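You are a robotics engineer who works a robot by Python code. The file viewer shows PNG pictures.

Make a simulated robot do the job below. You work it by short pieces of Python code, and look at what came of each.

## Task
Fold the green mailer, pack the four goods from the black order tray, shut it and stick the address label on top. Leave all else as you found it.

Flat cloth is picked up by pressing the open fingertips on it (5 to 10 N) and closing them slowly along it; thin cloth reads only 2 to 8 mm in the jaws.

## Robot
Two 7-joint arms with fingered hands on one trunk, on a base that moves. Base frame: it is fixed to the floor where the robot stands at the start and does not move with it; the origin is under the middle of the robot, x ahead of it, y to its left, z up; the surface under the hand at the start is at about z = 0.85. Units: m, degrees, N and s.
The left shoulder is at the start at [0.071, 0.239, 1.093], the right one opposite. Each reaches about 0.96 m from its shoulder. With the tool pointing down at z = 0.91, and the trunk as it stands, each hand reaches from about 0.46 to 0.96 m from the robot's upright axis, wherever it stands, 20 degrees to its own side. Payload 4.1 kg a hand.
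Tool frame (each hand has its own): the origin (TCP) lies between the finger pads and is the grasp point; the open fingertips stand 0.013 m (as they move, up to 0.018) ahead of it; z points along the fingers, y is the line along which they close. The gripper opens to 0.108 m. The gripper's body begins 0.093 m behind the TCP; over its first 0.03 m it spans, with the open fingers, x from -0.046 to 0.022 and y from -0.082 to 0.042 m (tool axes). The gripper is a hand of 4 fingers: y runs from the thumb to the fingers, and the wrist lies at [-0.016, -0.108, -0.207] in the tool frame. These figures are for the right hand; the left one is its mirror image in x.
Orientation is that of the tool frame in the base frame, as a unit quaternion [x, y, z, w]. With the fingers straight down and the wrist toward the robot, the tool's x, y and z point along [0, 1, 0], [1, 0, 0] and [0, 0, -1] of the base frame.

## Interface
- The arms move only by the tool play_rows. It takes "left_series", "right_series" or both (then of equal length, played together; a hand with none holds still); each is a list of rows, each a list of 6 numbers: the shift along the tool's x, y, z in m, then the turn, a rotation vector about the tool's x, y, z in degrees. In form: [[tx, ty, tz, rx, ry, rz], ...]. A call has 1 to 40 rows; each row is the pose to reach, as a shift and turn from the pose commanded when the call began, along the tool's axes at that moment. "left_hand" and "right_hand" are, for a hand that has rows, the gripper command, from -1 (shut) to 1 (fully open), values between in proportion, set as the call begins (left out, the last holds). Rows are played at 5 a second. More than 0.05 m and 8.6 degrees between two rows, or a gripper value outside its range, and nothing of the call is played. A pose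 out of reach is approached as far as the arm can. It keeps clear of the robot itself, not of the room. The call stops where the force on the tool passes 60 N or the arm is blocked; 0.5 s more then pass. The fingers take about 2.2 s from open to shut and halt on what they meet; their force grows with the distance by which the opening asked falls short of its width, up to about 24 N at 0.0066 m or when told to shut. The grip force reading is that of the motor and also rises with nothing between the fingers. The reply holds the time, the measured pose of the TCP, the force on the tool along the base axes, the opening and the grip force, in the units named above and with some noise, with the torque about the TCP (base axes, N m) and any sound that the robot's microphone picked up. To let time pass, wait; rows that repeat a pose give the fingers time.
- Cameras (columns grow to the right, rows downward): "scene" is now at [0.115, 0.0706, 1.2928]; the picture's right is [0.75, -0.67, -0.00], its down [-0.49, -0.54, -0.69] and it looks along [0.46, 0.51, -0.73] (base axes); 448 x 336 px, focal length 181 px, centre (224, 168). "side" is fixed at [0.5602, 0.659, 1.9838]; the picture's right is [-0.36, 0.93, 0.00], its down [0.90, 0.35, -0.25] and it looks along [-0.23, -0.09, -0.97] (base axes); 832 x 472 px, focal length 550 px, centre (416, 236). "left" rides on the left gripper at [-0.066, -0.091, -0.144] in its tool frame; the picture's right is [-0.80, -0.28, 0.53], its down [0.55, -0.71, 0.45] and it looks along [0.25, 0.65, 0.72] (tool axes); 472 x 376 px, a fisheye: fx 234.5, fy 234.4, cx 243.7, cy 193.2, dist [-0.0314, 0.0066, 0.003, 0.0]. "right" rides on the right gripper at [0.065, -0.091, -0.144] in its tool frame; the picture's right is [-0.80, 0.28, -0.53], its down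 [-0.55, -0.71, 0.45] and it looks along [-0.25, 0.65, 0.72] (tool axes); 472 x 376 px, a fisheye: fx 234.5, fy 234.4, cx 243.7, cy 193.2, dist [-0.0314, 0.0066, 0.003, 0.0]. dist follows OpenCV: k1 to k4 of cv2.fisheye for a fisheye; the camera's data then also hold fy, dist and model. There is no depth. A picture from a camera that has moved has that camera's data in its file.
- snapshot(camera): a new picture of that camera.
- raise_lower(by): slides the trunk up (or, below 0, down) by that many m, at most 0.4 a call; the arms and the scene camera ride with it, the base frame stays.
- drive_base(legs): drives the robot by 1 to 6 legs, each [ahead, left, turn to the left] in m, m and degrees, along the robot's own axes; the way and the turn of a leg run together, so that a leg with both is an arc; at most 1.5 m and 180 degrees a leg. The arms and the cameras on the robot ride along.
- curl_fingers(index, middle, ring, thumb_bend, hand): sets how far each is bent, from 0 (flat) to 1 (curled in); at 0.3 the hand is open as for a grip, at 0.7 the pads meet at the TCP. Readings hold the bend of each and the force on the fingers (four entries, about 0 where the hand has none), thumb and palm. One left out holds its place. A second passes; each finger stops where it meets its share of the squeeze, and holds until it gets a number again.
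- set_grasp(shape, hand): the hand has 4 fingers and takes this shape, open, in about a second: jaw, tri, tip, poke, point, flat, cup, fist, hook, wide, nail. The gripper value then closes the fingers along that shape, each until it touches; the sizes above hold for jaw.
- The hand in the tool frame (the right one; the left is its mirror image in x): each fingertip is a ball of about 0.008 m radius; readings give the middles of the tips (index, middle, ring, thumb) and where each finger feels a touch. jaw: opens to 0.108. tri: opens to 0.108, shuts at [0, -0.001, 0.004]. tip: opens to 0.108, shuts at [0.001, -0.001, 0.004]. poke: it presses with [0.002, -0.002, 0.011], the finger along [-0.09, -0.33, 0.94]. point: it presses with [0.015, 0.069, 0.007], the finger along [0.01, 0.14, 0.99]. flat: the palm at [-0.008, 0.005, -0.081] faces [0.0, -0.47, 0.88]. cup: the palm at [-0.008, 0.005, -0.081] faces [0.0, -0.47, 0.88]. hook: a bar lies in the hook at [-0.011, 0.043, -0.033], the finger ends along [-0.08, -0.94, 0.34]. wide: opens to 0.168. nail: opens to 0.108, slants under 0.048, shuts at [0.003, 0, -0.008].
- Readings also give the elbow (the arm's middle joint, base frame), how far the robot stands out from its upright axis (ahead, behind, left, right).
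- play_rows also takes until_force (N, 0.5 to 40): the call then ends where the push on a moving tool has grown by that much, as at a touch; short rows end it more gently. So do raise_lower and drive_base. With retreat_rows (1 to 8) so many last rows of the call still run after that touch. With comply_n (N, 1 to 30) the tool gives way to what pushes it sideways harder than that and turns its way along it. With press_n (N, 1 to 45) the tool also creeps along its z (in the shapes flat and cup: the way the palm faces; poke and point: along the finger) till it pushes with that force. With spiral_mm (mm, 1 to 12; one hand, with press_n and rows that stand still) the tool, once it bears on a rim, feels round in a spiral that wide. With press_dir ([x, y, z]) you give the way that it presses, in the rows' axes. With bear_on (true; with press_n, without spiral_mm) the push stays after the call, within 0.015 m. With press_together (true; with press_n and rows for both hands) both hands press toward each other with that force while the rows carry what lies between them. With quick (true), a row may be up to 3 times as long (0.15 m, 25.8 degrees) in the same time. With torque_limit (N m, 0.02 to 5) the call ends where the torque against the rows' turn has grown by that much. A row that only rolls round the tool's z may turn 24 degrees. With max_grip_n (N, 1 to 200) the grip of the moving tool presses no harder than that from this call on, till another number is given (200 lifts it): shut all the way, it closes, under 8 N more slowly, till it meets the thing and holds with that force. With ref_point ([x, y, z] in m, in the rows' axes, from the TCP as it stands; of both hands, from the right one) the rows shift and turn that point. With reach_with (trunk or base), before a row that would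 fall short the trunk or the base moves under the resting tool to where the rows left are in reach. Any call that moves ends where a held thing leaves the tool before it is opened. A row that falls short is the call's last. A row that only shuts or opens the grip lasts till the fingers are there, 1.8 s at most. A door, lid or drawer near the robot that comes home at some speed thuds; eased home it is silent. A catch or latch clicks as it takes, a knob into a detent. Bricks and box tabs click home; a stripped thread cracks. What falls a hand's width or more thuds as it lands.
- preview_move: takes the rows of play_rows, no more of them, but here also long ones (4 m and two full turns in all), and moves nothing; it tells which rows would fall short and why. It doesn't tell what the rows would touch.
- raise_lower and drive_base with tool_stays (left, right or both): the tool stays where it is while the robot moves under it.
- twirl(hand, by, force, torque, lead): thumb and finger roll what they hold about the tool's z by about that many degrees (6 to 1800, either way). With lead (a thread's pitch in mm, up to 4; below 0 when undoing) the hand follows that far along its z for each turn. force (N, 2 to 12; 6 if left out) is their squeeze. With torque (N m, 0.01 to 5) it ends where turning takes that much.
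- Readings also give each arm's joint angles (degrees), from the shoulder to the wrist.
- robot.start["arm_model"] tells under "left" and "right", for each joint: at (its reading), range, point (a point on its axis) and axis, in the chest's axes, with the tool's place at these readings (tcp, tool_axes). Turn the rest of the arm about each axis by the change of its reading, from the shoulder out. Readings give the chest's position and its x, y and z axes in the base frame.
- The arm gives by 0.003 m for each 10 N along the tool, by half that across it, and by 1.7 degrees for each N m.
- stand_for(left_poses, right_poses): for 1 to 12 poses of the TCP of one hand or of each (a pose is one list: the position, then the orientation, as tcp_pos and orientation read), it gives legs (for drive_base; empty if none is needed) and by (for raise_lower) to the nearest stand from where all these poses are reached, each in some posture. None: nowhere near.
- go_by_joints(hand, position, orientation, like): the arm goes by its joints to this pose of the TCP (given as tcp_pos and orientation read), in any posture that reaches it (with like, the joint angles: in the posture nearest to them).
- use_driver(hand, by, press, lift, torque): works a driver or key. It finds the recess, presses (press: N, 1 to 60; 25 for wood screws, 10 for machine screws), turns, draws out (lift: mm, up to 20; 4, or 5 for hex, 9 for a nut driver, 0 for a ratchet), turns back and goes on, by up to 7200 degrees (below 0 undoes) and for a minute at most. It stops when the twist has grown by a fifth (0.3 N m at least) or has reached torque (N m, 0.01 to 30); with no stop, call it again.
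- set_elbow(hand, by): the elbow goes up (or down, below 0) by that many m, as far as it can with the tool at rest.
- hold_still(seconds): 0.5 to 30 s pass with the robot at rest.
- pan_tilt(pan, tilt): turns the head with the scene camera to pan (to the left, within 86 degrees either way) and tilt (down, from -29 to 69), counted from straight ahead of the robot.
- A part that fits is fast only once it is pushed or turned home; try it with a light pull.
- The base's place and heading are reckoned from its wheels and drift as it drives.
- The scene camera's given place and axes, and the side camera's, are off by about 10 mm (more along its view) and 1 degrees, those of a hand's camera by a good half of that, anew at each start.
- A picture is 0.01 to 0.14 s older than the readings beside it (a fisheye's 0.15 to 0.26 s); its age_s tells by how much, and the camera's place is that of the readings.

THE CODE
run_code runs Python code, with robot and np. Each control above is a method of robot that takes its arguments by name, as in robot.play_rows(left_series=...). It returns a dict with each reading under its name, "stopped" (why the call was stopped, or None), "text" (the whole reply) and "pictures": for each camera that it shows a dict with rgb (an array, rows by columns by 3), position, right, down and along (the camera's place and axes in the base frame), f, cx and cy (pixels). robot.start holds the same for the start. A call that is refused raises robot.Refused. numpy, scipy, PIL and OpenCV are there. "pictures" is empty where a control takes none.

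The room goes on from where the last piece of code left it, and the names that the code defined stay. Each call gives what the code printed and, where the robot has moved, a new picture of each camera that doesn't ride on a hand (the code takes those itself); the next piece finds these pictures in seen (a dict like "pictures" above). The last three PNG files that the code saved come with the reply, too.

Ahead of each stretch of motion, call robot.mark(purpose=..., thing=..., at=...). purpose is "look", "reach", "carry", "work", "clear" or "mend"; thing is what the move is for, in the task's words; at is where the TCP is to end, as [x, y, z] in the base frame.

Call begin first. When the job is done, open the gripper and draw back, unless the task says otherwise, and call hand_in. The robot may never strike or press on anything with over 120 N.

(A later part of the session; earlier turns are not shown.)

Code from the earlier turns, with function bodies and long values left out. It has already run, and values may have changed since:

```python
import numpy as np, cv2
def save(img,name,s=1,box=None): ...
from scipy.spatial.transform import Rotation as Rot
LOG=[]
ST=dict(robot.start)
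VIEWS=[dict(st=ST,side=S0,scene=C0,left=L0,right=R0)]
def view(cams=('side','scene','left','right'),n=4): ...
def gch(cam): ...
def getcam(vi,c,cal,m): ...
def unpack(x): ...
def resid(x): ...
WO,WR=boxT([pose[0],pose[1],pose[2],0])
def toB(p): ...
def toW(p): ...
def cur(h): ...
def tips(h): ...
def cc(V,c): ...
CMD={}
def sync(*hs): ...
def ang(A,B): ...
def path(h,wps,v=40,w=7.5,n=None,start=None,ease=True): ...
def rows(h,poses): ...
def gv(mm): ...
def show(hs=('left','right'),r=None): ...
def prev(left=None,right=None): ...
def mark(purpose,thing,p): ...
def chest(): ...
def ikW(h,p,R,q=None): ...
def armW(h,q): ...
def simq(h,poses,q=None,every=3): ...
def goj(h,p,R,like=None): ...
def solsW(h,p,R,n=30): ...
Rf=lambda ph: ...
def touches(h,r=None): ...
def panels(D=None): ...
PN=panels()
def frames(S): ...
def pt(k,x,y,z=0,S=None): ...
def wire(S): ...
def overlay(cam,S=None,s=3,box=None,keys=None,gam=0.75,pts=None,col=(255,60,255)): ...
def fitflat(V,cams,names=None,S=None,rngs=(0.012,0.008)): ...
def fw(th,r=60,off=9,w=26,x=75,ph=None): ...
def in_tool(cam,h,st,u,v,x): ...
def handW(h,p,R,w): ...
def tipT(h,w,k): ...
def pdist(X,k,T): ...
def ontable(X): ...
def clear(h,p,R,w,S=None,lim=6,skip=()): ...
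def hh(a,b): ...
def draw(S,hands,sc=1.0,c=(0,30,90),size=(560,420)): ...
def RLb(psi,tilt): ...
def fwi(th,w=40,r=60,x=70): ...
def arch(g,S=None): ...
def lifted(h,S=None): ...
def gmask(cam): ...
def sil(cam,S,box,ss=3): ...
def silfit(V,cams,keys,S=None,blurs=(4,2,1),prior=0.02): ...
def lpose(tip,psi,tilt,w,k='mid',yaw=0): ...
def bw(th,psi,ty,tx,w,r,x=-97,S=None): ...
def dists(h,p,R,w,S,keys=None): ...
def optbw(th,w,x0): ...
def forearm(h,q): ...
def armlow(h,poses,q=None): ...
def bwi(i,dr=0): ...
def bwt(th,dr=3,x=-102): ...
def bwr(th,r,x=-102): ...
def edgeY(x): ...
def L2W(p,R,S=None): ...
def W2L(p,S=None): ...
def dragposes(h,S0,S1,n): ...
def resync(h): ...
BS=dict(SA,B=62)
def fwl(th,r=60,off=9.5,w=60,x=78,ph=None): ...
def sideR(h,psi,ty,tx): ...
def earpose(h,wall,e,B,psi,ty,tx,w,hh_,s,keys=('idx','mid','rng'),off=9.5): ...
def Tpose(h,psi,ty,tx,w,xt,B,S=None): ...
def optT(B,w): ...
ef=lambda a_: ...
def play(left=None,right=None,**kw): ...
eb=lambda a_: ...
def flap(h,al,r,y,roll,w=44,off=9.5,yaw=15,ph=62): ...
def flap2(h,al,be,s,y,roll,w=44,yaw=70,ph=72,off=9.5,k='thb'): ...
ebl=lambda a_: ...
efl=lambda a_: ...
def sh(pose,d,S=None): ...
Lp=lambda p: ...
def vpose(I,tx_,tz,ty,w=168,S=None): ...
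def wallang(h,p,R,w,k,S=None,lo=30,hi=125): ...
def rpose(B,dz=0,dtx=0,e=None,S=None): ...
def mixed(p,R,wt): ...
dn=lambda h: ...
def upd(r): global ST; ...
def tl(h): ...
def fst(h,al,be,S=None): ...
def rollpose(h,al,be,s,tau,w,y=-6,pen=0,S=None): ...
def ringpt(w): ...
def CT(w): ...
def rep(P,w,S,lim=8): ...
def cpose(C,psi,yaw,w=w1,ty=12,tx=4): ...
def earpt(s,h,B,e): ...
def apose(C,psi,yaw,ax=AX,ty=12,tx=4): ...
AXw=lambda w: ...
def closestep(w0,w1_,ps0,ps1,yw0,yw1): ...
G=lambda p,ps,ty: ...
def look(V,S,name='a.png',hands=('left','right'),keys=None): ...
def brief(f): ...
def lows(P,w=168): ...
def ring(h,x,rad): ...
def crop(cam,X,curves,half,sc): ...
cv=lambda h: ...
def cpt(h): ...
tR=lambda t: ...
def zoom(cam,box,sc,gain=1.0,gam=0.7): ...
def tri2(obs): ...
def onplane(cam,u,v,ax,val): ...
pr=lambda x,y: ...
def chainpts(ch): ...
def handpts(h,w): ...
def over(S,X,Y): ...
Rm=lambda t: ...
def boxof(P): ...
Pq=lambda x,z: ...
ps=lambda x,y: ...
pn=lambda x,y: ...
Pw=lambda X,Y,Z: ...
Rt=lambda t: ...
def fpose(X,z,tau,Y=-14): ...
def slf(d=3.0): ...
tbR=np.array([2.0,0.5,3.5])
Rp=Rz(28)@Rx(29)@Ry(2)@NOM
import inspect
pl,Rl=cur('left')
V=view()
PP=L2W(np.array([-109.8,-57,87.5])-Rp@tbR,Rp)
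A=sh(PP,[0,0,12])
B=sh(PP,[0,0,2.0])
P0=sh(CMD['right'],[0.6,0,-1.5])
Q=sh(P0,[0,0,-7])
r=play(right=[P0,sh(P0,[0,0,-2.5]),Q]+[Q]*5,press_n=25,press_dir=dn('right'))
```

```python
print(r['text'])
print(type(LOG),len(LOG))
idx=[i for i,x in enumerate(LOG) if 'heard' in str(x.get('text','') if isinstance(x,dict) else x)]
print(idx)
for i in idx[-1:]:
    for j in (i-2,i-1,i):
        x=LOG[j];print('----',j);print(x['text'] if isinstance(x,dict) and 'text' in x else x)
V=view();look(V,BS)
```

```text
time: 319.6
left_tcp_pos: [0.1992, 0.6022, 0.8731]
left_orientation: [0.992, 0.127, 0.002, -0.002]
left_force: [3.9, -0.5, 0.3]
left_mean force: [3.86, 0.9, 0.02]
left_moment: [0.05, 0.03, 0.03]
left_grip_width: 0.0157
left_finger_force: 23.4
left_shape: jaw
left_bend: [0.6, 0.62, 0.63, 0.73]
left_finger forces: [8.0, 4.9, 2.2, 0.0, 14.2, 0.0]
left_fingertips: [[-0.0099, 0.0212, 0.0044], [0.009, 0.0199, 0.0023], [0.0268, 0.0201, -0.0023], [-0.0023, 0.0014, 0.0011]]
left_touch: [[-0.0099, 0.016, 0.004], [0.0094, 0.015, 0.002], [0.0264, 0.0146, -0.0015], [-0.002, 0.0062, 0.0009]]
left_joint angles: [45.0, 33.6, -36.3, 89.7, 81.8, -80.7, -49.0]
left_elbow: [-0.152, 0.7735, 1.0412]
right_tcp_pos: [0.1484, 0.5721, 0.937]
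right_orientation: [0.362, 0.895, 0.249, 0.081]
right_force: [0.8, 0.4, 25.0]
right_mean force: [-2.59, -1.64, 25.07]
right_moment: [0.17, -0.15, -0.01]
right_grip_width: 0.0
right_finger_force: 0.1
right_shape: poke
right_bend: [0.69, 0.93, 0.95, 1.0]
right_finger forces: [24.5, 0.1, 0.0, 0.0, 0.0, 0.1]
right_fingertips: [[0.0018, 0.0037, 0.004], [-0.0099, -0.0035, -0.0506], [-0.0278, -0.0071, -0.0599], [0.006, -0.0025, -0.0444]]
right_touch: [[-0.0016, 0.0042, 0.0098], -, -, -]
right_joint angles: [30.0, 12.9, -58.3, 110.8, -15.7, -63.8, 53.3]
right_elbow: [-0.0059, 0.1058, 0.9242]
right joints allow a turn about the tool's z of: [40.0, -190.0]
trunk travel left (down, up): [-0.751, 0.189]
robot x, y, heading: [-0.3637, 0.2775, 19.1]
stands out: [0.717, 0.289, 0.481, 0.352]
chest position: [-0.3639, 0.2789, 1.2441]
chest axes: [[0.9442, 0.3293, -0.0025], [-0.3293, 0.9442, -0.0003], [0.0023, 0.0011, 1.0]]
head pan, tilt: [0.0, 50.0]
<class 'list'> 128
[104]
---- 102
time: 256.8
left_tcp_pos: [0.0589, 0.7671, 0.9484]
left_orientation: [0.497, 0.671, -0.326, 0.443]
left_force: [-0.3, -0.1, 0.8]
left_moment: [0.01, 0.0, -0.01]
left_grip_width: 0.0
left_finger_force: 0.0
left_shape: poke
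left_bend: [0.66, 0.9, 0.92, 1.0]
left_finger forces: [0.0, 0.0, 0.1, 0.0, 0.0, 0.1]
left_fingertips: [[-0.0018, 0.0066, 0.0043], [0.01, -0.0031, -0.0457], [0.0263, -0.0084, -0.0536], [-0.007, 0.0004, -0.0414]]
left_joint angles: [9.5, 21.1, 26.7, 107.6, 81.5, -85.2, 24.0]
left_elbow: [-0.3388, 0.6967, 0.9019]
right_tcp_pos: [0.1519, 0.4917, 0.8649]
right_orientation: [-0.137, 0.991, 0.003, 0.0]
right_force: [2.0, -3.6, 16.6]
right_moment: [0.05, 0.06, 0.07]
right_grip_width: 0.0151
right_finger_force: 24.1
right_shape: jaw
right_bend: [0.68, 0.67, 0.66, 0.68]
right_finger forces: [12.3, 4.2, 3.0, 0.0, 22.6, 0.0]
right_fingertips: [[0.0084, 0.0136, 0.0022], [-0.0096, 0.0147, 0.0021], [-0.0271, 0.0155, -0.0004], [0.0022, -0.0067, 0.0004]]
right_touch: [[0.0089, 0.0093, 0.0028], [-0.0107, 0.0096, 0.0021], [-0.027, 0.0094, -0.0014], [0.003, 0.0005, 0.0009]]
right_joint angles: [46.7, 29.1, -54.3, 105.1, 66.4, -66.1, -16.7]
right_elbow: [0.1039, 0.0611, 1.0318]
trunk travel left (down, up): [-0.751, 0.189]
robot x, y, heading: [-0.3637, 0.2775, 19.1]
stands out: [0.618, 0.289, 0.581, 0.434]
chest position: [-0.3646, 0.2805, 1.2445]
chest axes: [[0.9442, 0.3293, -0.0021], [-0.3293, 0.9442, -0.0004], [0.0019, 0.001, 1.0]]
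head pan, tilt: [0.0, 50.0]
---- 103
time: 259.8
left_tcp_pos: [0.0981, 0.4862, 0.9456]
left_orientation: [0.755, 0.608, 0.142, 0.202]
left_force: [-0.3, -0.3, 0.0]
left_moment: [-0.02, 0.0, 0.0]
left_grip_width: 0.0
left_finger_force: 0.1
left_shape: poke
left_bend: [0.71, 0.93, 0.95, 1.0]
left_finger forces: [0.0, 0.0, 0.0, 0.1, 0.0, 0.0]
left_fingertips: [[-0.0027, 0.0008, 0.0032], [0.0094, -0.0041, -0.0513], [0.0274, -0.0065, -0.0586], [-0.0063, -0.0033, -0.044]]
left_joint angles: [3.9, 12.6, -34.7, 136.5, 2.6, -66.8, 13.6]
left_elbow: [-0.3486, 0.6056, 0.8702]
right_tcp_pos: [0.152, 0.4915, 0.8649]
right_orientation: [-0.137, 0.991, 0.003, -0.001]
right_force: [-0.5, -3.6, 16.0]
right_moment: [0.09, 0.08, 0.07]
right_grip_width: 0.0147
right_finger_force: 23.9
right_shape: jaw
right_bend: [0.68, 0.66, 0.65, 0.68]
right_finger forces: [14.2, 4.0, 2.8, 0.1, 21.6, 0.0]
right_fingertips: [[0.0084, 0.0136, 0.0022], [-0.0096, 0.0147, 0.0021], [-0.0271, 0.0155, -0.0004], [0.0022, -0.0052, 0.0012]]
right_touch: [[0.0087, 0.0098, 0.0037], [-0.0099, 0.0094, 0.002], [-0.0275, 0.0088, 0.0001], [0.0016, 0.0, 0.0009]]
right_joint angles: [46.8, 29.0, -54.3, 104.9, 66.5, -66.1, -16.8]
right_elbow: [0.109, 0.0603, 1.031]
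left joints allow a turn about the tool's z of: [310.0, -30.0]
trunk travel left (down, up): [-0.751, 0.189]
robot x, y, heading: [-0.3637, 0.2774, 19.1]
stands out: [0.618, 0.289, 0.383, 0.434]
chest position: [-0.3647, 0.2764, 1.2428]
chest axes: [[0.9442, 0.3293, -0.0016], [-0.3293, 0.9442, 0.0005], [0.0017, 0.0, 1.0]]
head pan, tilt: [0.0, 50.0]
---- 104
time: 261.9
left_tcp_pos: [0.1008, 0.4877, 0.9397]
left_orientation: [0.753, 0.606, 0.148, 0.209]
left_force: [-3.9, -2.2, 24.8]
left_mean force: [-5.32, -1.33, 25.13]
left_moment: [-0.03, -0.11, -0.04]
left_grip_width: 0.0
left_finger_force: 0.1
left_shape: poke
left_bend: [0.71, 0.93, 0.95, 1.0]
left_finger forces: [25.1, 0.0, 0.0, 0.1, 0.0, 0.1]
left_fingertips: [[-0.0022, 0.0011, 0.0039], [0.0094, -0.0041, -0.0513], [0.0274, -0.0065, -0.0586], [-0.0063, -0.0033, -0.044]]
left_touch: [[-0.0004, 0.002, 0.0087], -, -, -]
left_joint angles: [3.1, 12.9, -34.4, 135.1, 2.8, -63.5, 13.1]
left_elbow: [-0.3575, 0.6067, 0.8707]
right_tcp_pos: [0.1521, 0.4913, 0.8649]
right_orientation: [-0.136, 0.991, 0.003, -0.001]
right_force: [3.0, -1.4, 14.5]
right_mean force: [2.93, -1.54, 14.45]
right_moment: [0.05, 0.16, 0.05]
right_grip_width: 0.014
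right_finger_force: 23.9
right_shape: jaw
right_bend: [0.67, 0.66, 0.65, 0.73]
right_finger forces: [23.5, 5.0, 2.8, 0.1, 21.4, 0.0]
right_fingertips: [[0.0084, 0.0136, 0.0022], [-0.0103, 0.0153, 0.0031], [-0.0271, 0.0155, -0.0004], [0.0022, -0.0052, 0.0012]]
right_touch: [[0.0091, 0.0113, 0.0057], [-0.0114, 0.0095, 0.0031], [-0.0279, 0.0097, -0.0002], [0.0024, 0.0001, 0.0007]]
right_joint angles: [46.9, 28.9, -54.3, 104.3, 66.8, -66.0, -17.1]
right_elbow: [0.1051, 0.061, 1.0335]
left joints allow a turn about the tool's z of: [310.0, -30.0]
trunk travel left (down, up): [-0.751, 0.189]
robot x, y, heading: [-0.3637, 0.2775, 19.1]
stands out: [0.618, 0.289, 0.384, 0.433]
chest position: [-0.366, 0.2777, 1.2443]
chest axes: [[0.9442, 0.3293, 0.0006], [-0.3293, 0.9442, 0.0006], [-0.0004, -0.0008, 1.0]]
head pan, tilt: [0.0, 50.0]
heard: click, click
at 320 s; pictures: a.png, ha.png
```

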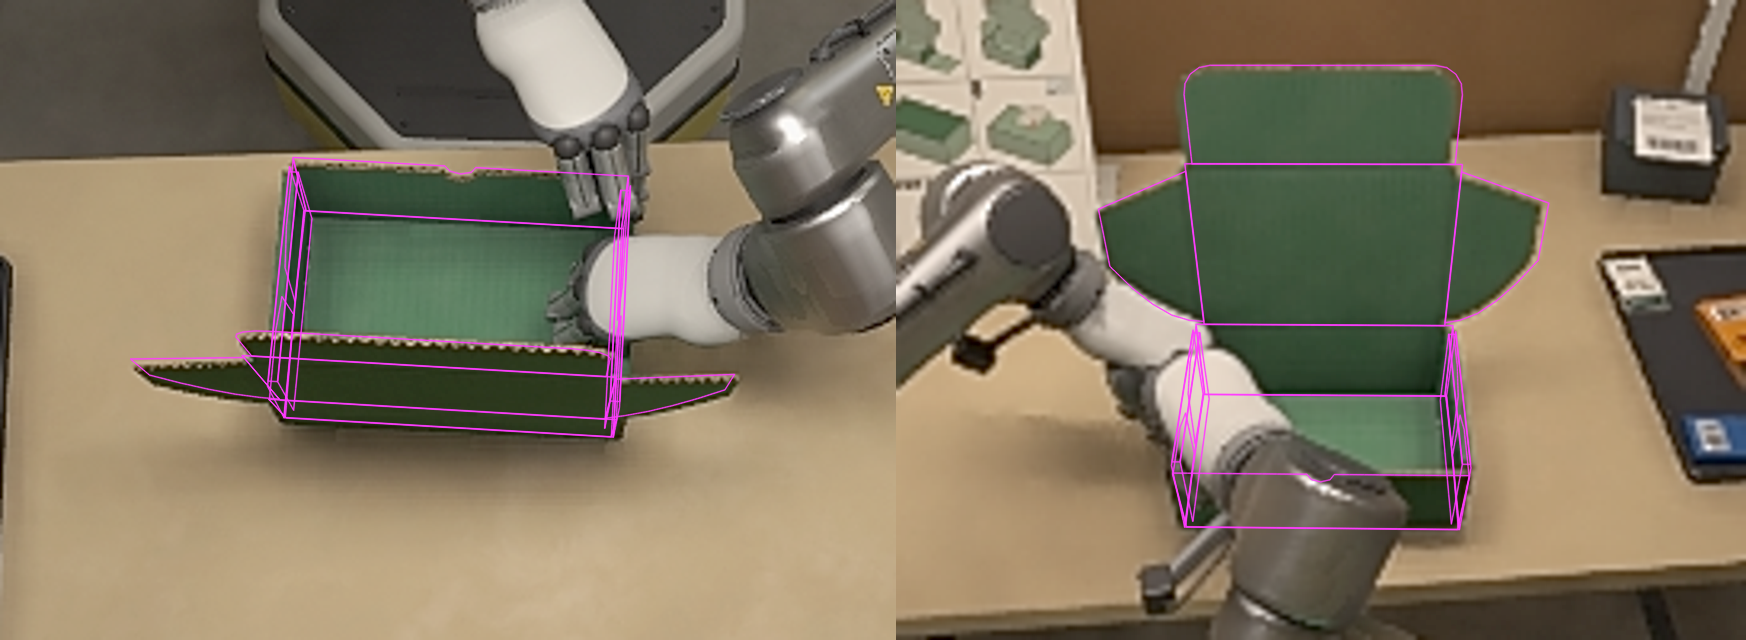

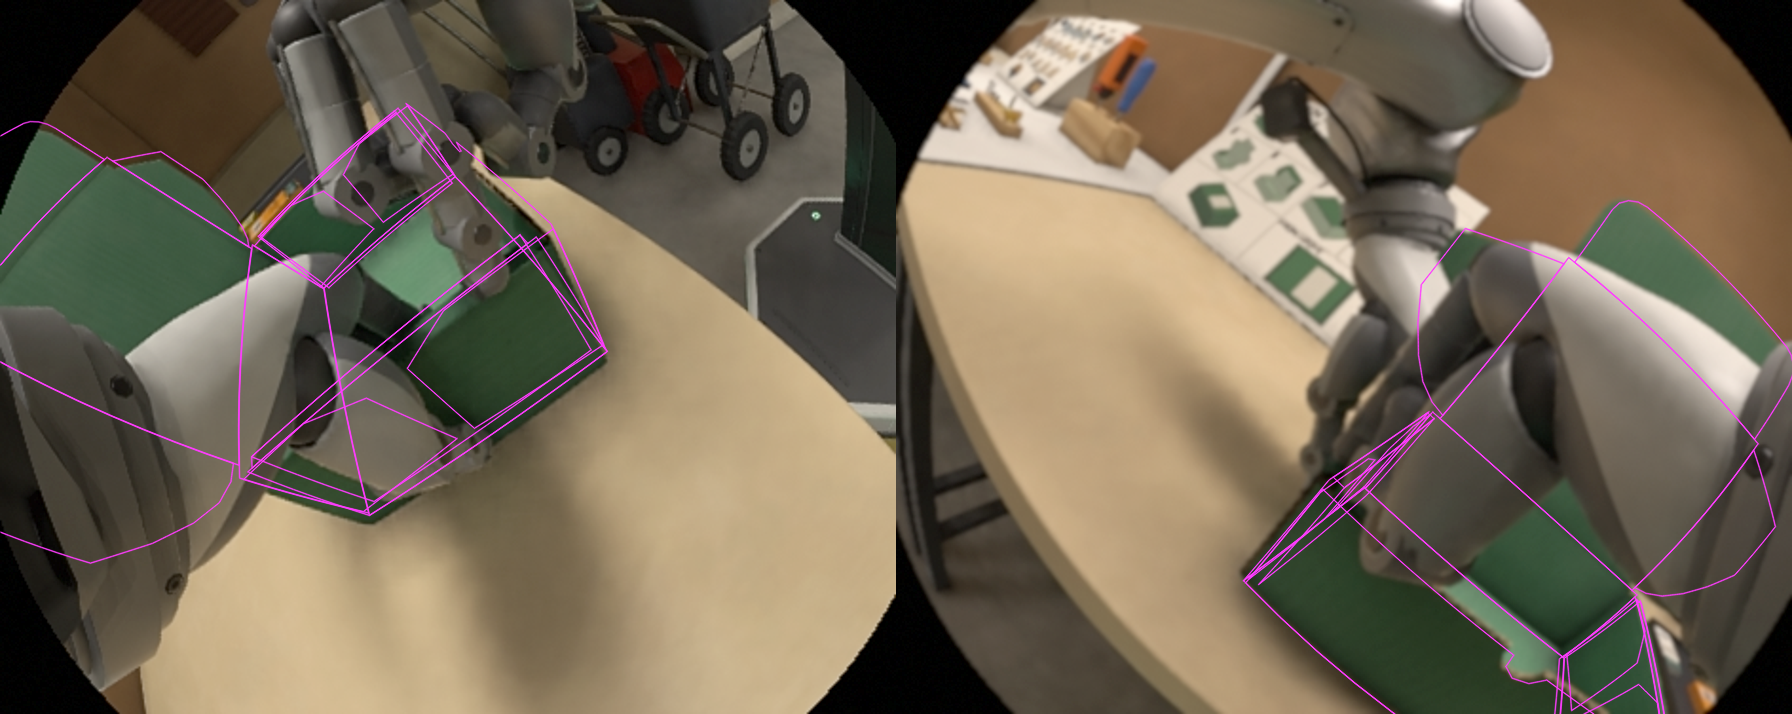

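```python
print(type(LOG[104]))
def tw(st,h,key):
    p=toW(np.array(st[h+'_tcp_pos']));R=WR.T@Rot.from_quat(st[h+'_orientation']).as_matrix()
    return [None if (x is None or isinstance(x,str)) else (p+R@(np.array(x)*1000)).round(1).tolist() for x in st[h+'_'+key]]
for j in (103,104,127):
    st=LOG[j]
    for h in('left','right'):
        try: print(j,h,'touch',tw(st,h,'touch'))
        except Exception as e: print(j,h,e)
        print(j,h,'tips',tw(st,h,'fingertips'))
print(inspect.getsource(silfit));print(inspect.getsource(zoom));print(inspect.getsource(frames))
save(zoom(cc(V,'left'),(170,80,340,290),6,1.6,0.8),'z.png')
```

```text
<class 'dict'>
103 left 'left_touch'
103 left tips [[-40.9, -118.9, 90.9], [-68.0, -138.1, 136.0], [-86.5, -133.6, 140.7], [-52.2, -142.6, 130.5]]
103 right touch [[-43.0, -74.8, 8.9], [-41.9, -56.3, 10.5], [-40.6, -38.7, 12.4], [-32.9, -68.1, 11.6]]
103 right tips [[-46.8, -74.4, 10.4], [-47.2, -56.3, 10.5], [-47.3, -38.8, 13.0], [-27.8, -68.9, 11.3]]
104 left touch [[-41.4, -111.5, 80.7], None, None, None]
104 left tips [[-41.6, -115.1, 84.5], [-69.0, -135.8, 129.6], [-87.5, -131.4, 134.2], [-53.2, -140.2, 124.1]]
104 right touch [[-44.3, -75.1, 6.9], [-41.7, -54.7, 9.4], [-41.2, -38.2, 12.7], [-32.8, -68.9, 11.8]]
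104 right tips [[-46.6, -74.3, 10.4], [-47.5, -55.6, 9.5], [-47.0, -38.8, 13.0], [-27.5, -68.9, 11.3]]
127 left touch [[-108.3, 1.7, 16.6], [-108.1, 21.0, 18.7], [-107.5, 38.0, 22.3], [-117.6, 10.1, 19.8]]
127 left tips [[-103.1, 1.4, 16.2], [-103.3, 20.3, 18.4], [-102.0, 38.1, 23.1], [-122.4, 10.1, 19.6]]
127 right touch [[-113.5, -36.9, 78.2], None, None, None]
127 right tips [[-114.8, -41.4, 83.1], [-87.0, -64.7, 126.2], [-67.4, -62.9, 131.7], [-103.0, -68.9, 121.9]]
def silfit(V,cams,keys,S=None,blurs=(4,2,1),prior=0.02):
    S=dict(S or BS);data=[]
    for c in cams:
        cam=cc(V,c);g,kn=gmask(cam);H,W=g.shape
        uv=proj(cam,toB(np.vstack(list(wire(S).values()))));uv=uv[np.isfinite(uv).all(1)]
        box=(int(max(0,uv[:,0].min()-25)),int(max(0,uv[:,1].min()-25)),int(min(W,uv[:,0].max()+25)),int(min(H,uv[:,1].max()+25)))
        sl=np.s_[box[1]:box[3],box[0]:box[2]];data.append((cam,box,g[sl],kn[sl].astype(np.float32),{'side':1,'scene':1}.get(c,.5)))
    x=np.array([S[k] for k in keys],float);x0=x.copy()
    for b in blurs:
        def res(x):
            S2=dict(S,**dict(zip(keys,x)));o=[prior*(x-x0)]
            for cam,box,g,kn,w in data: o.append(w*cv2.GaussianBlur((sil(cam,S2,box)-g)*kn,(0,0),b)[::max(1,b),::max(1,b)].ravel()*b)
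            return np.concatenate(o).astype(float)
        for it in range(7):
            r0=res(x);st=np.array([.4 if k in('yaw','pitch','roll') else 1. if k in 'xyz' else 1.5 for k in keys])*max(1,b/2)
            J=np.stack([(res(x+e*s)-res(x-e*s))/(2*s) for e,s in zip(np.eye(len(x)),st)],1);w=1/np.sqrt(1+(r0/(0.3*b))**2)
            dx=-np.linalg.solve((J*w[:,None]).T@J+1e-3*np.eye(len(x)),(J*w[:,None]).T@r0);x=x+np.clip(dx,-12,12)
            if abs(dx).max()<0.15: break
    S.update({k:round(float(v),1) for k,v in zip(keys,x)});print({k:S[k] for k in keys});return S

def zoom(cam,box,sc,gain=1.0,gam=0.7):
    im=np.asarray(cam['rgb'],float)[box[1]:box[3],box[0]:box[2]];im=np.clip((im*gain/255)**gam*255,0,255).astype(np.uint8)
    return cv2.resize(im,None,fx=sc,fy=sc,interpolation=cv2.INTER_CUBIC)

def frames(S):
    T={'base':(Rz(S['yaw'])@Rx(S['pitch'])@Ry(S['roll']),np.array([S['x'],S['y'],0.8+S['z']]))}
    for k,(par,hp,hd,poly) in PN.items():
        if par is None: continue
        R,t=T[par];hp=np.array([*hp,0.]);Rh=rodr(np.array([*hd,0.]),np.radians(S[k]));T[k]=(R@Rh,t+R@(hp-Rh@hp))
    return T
at 320 s; pictures: z.png
```

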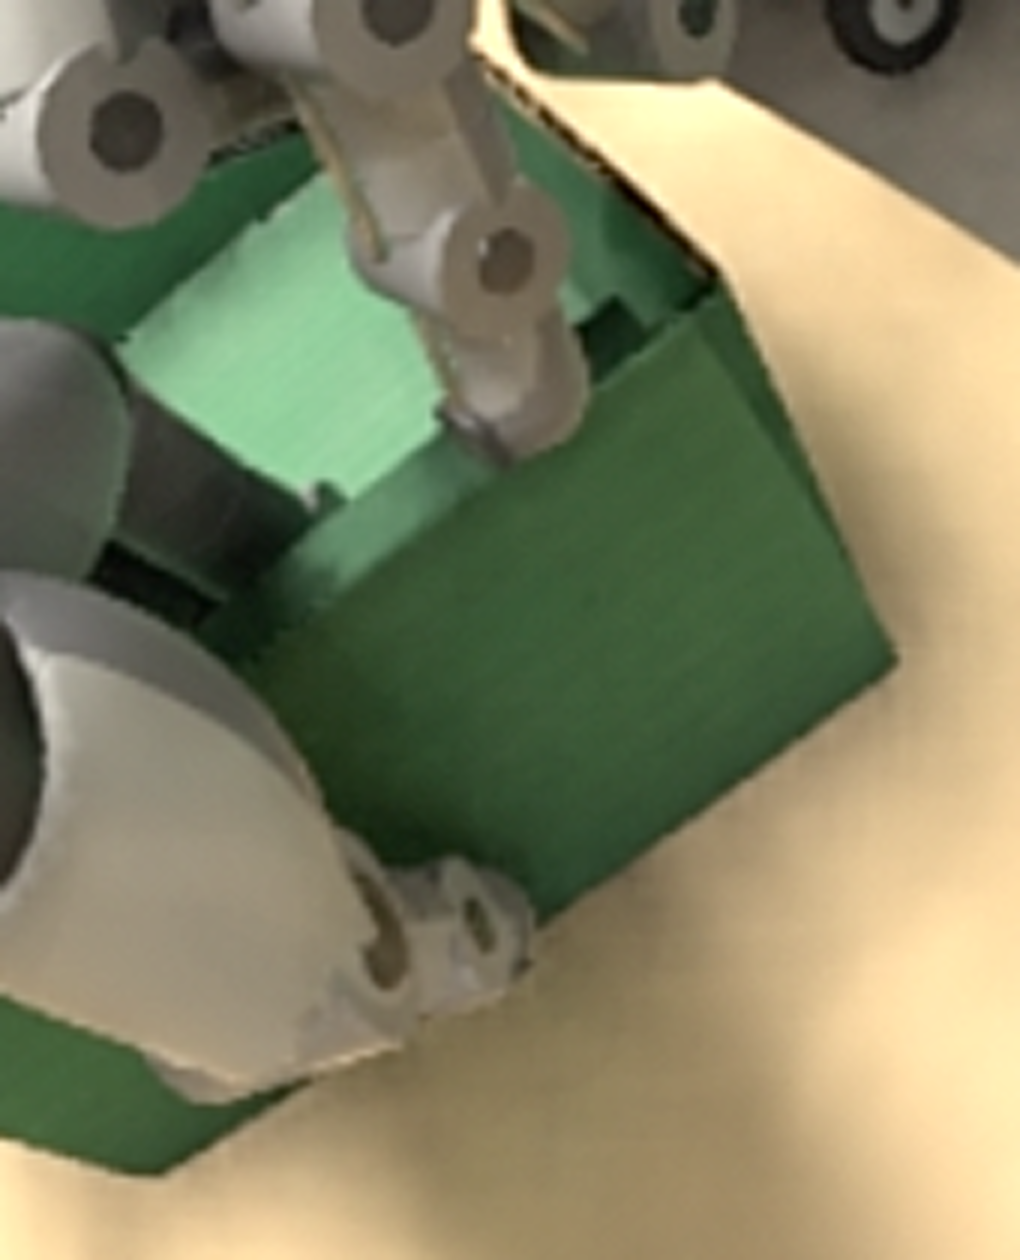

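```python
S1=silfit(V,('side','scene','left','right'),['x','y','yaw','F','B','ol','L'],BS)
V0=VIEWS[-2]
S0=silfit(V0,('side','scene','left','right'),['x','y','yaw','F','B','ol','L'],BS)
a=zoom(cc(V0,'left'),(110,70,340,290),4,1.6,0.8);b=zoom(cc(V,'left'),(110,70,340,290),4,1.6,0.8)
save(np.hstack([a,b]),'z.png')
a=zoom(cc(V0,'side'),(325,135,495,245),5.5,1.6,0.8);b=zoom(cc(V,'side'),(325,135,495,245),5.5,1.6,0.8)
save(np.hstack([a,b]),'z2.png')
a=zoom(cc(V0,'right'),(130,180,400,376),3.5,1.8,0.8);b=zoom(cc(V,'right'),(130,180,400,376),3.5,1.8,0.8)
save(np.hstack([a,b]),'z3.png')
for k,v in PN.items(): print(k,v[0],v[1],v[2],np.round(v[3]).tolist() if k in('il','sl','ol','base','eFl') else '')
```

```text
{'x': -1.7, 'y': 15.2, 'yaw': 0.2, 'F': 87.1, 'B': 86.1, 'ol': 86.5, 'L': -3.7}
{'x': -0.2, 'y': 13.4, 'yaw': -0.5, 'F': 86.1, 'B': 86.7, 'ol': 86.3, 'L': -3.8}
base None None None [[-110.0, -74.0], [110.0, -74.0], [110.0, 74.0], [-110.0, 74.0]]
F base (0, -74) (-1, 0) 
B base (0, 74) (1, 0) 
L B (0, np.float64(151.65576384946604)) (1, 0) 
T L (0, np.float64(296.44597139152575)) (1, 0) 
eFr F (109, 0) (0, -1) 
eBr B (109, 0) (0, -1) 
wr L (102, 0) (0, -1) 
or base (110.5, 0) (0, -1) 
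sr or (188.5, 0) (0, -1) 
ir sr (194.5, 0) (0, -1) 
eFl F (-109, 0) (0, 1) [[-109.0, -78.0], [-179.0, -78.0], [-179.0, -133.0], [-155.0, -146.0], [-109.0, -150.0]]
eBl B (-109, 0) (0, 1) 
wl L (-102, 0) (0, 1) 
ol base (-110.5, 0) (0, 1) [[-110.0, -74.0], [-188.0, -74.0], [-188.0, 74.0], [-110.0, 74.0]]
sl ol (-188.5, 0) (0, 1) [[-188.0, -70.0], [-194.0, -70.0], [-194.0, 70.0], [-188.0, 70.0]]
il sl (-194.5, 0) (0, 1) [[-194.0, -70.0], [-272.0, -68.0], [-272.0, 68.0], [-194.0, 70.0]]
at 320 s; pictures: z.png, z2.png, z3.png
```

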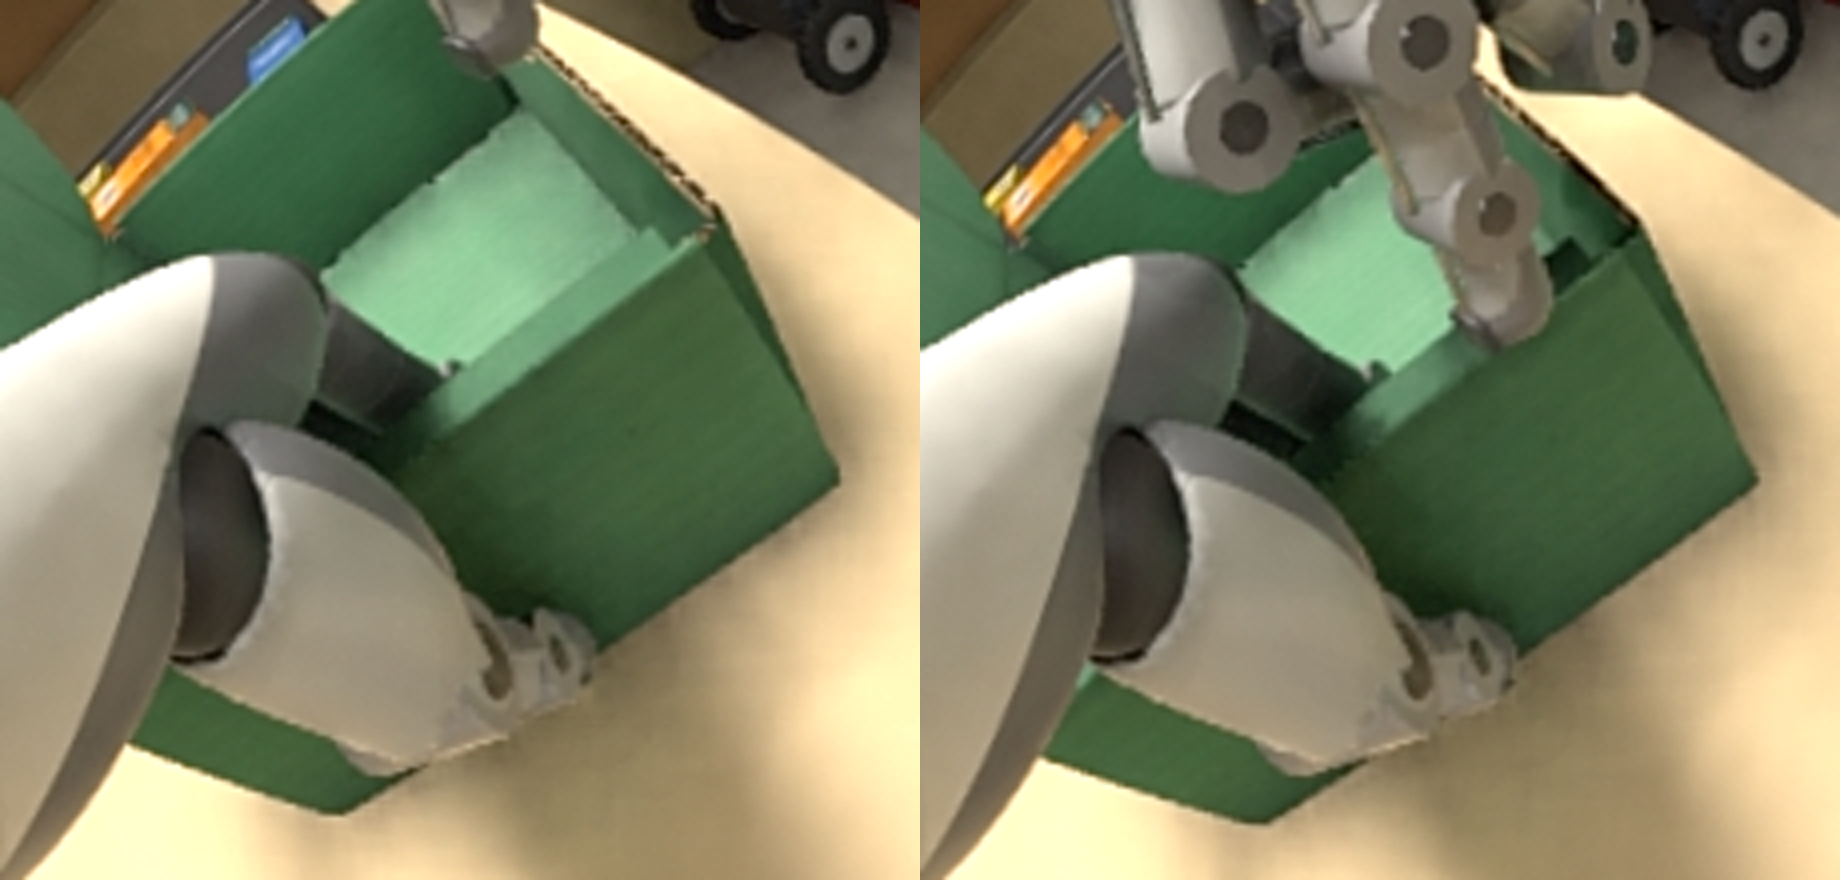

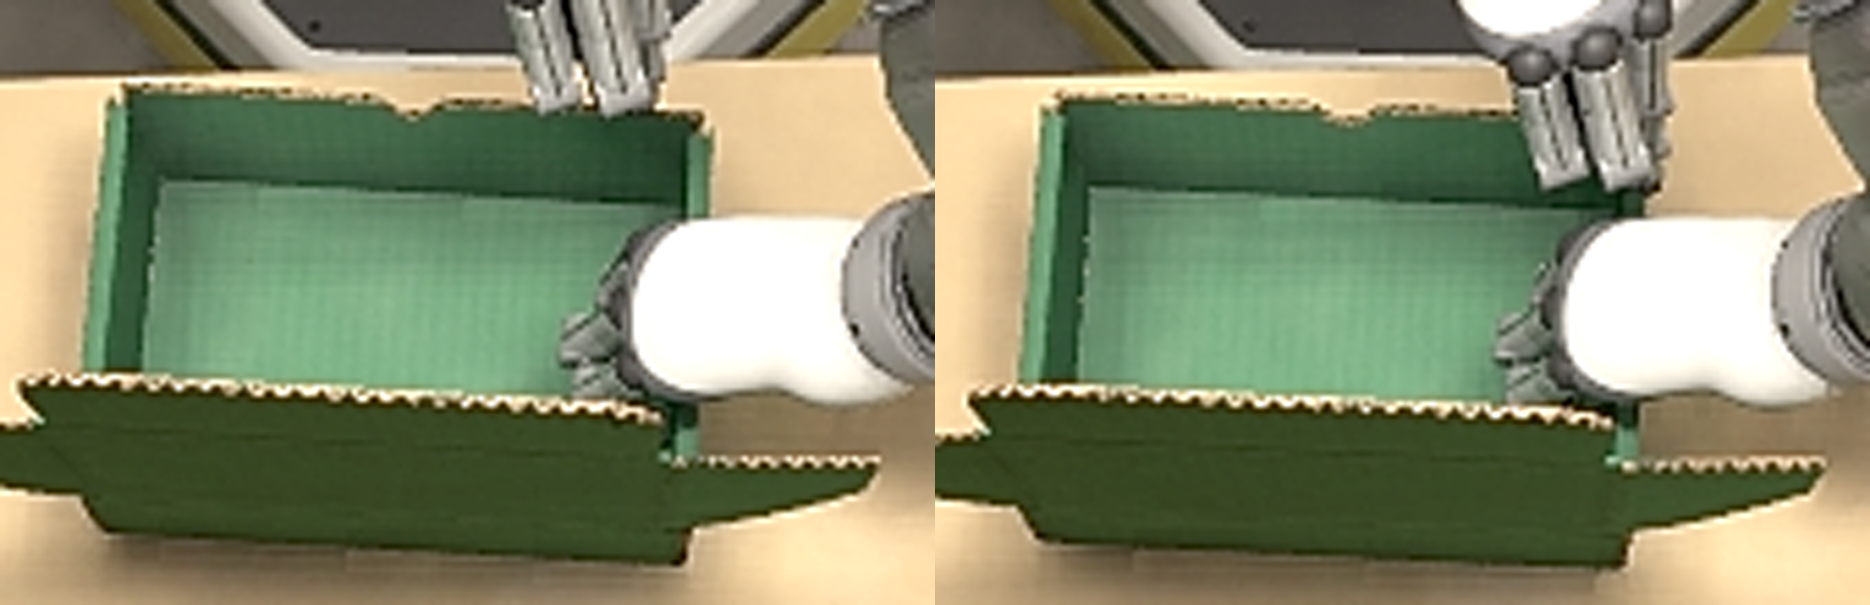

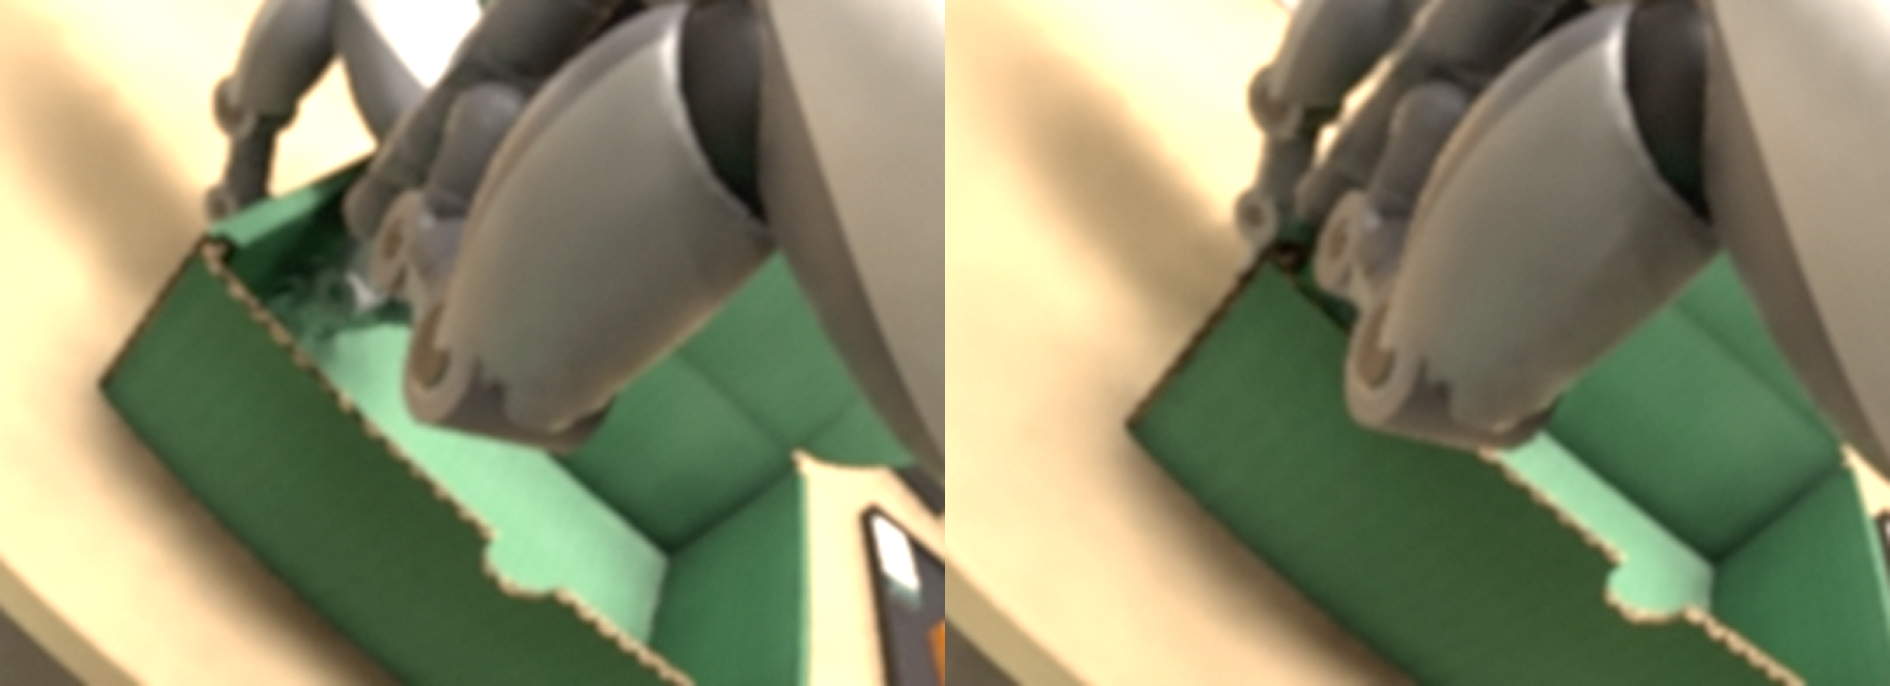

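```python
BS.update(x=-3.0,y=14.0,yaw=0.2)
pr,Rr=cur('right');Rc=CMD['right'][1]
U=(pr+[1.5,-0.5,5.5],Rc);U2=(pr+[3.5,-0.5,4.0],Rc)
Lq=sh(CMD['left'],[0,0,-4])
mark('work','left side wall of the mailer (press tabs into slots)',pr+[3.5,0,0])
r=play(left=[CMD['left'],sh(CMD['left'],[0,0,-2]),Lq],right=[(pr+[0,0,1],Rc),U,U2]);show(r=r)
P0=sh(CMD['right'],[0,0,-2.5]);Q=sh(P0,[0,0,-8])
r=play(right=[P0,sh(P0,[0,0,-3]),Q]+[Q]*5,press_n=28,press_dir=dn('right'));show(r=r)
print(tw(ST,'right','touch'),tw(ST,'left','touch'))
```

```text
| time: 320.7
  | left_touch: [[-0.0104, 0.0164, 0.0023], [0.009, 0.0154, 0.0016], [0.0258, 0.0132, -0.0016], [-0.0017, 0.0074, 0.0013]]
  | right_touch: [[0.0026, -0.0019, 0.0089], -, -, -]
  | left joints allow a turn about the tool's z of: [140.0, -80.0]
  | right joints allow a turn about the tool's z of: [40.0, -190.0]
left p [-123.7   12.3   19. ] dcmd [0.3 1.  2.1] 0.5 F [ 2.1 -1.4  3.3] w 15.7 ff [9.5, 5.6, 2.3, 0.0, 14.8, 0.0] q [45, 34, -36, 90, 82, -81, -49]
   tips [[-103.1, 1.2, 14.6], [-102.6, 20.1, 16.8], [-102.1, 37.9, 21.4], [-122.4, 9.9, 17.9]]
right p [-108.7  -46.6   88. ] dcmd [-1.6 -1.  -0.6] 0.7 F [-6.1  2.9  8.4] w 0.0 ff [9.4, 0.0, 0.0, 0.0, 0.0, 0.0] q [30, 13, -58, 112, -15, -65, 53]
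   tips [[-113.9, -47.5, 85.5], [-85.3, -65.7, 129.9], [-65.7, -63.8, 135.6], [-101.2, -70.0, 125.5]]
  | time: 320.7
  | left_touch: [[-0.0104, 0.0164, 0.0023], [0.009, 0.0154, 0.0016], [0.0258, 0.0132, -0.0016], [-0.0017, 0.0074, 0.0013]]
  | right_touch: [[0.0026, -0.0019, 0.0089], -, -, -]
  | left joints allow a turn about the tool's z of: [140.0, -80.0]
  | right joints allow a turn about the tool's z of: [40.0, -190.0]
left p [-123.7   12.3   19. ] dcmd [ 0.3 -0.2  1. ] 0.1 F [ 2.1 -1.4  3.3] w 15.7 ff [9.5, 5.6, 2.3, 0.0, 14.8, 0.0] q [45, 34, -36, 90, 82, -81, -49]
   tips [[-103.1, 1.2, 14.6], [-102.6, 20.1, 16.8], [-102.1, 37.9, 21.4], [-122.4, 9.9, 17.9]]
right p [-108.7  -46.6   88. ] dcmd [-1.6 -1.  -0.6] 0.7 F [-6.1  2.9  8.4] w 0.0 ff [9.4, 0.0, 0.0, 0.0, 0.0, 0.0] q [30, 13, -58, 112, -15, -65, 53]
   tips [[-113.9, -47.5, 85.5], [-85.3, -65.7, 129.9], [-65.7, -63.8, 135.6], [-101.2, -70.0, 125.5]]
  | time: 322.8
  | left_touch: [[-0.0103, 0.0172, 0.0035], [0.0077, 0.0154, 0.0026], [0.0254, 0.013, -0.0023], [-0.0022, 0.0067, 0.0015]]
  | right_touch: [[-0.0009, -0.0001, 0.0086], -, -, -]
  | right joints allow a turn about the tool's z of: [40.0, -190.0]
  | heard: click, click
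right p [-106.2  -50.8   86.1] dcmd [ 0.5 -1.8  6.9] 0.0 F [-2.6 -1.9 26.5] w 0.0 ff [27.4, 0.0, 0.0, 0.0, 0.0, 0.1] q [30, 13, -58, 112, -16, -64, 53]
   tips [[-108.8, -50.1, 83.5], [-82.4, -70.4, 127.6], [-62.8, -68.5, 133.2], [-98.4, -74.6, 123.3]]
  | time: 322.8
  | left_touch: [[-0.0103, 0.0172, 0.0035], [0.0077, 0.0154, 0.0026], [0.0254, 0.013, -0.0023], [-0.0022, 0.0067, 0.0015]]
  | right_touch: [[-0.0009, -0.0001, 0.0086], -, -, -]
  | right joints allow a turn about the tool's z of: [40.0, -190.0]
  | heard: click, click
left p [-123.6   11.9   18.7] dcmd [ 0.4 -0.7  0.7] 0.2 F [1.1 2.  3. ] w 15.8 ff [9.8, 5.2, 1.8, 0.0, 15.4, 0.0] q [45, 34, -36, 89, 82, -81, -49]
   tips [[-101.9, 2.0, 14.1], [-103.1, 20.2, 16.9], [-103.4, 38.0, 20.6], [-122.4, 9.5, 17.6]]
right p [-106.2  -50.8   86.1] dcmd [ 0.5 -1.8  6.9] 0.0 F [-2.6 -1.9 26.5] w 0.0 ff [27.4, 0.0, 0.0, 0.0, 0.0, 0.1] q [30, 13, -58, 112, -16, -64, 53]
   tips [[-108.8, -50.1, 83.5], [-82.4, -70.4, 127.6], [-62.8, -68.5, 133.2], [-98.4, -74.6, 123.3]]
[[-107.7, -46.7, 78.6], None, None, None] [[-107.0, 0.6, 15.1], [-107.8, 18.7, 16.1], [-109.2, 36.5, 21.0], [-117.1, 9.3, 17.2]]
at 323 s; pictures: scene, side
```

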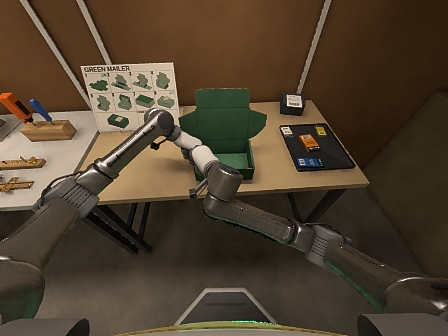

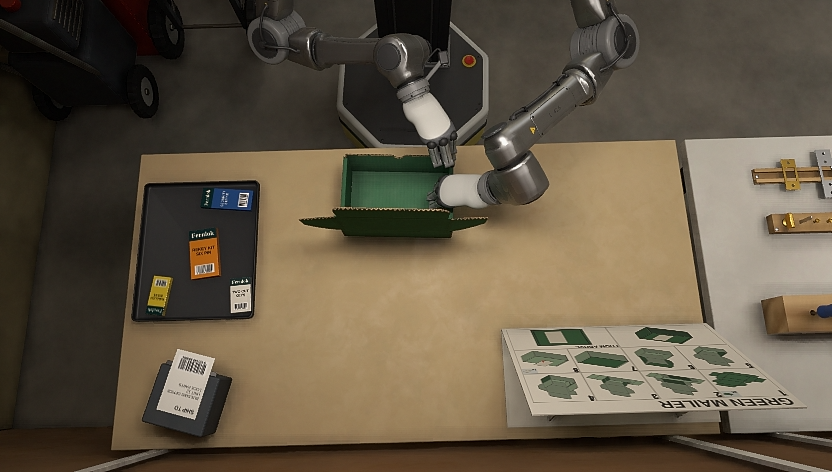

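```python
V=view(('side','scene'),8)
save(zoom(cc(V,'side'),(125,170,275,330),8,1.5,0.8),'z.png')
save(zoom(cc(V,'scene'),(270,85,370,180),10,1.5,0.8),'z2.png')
```

```text
at 323 s; pictures: z.png, z2.png
```

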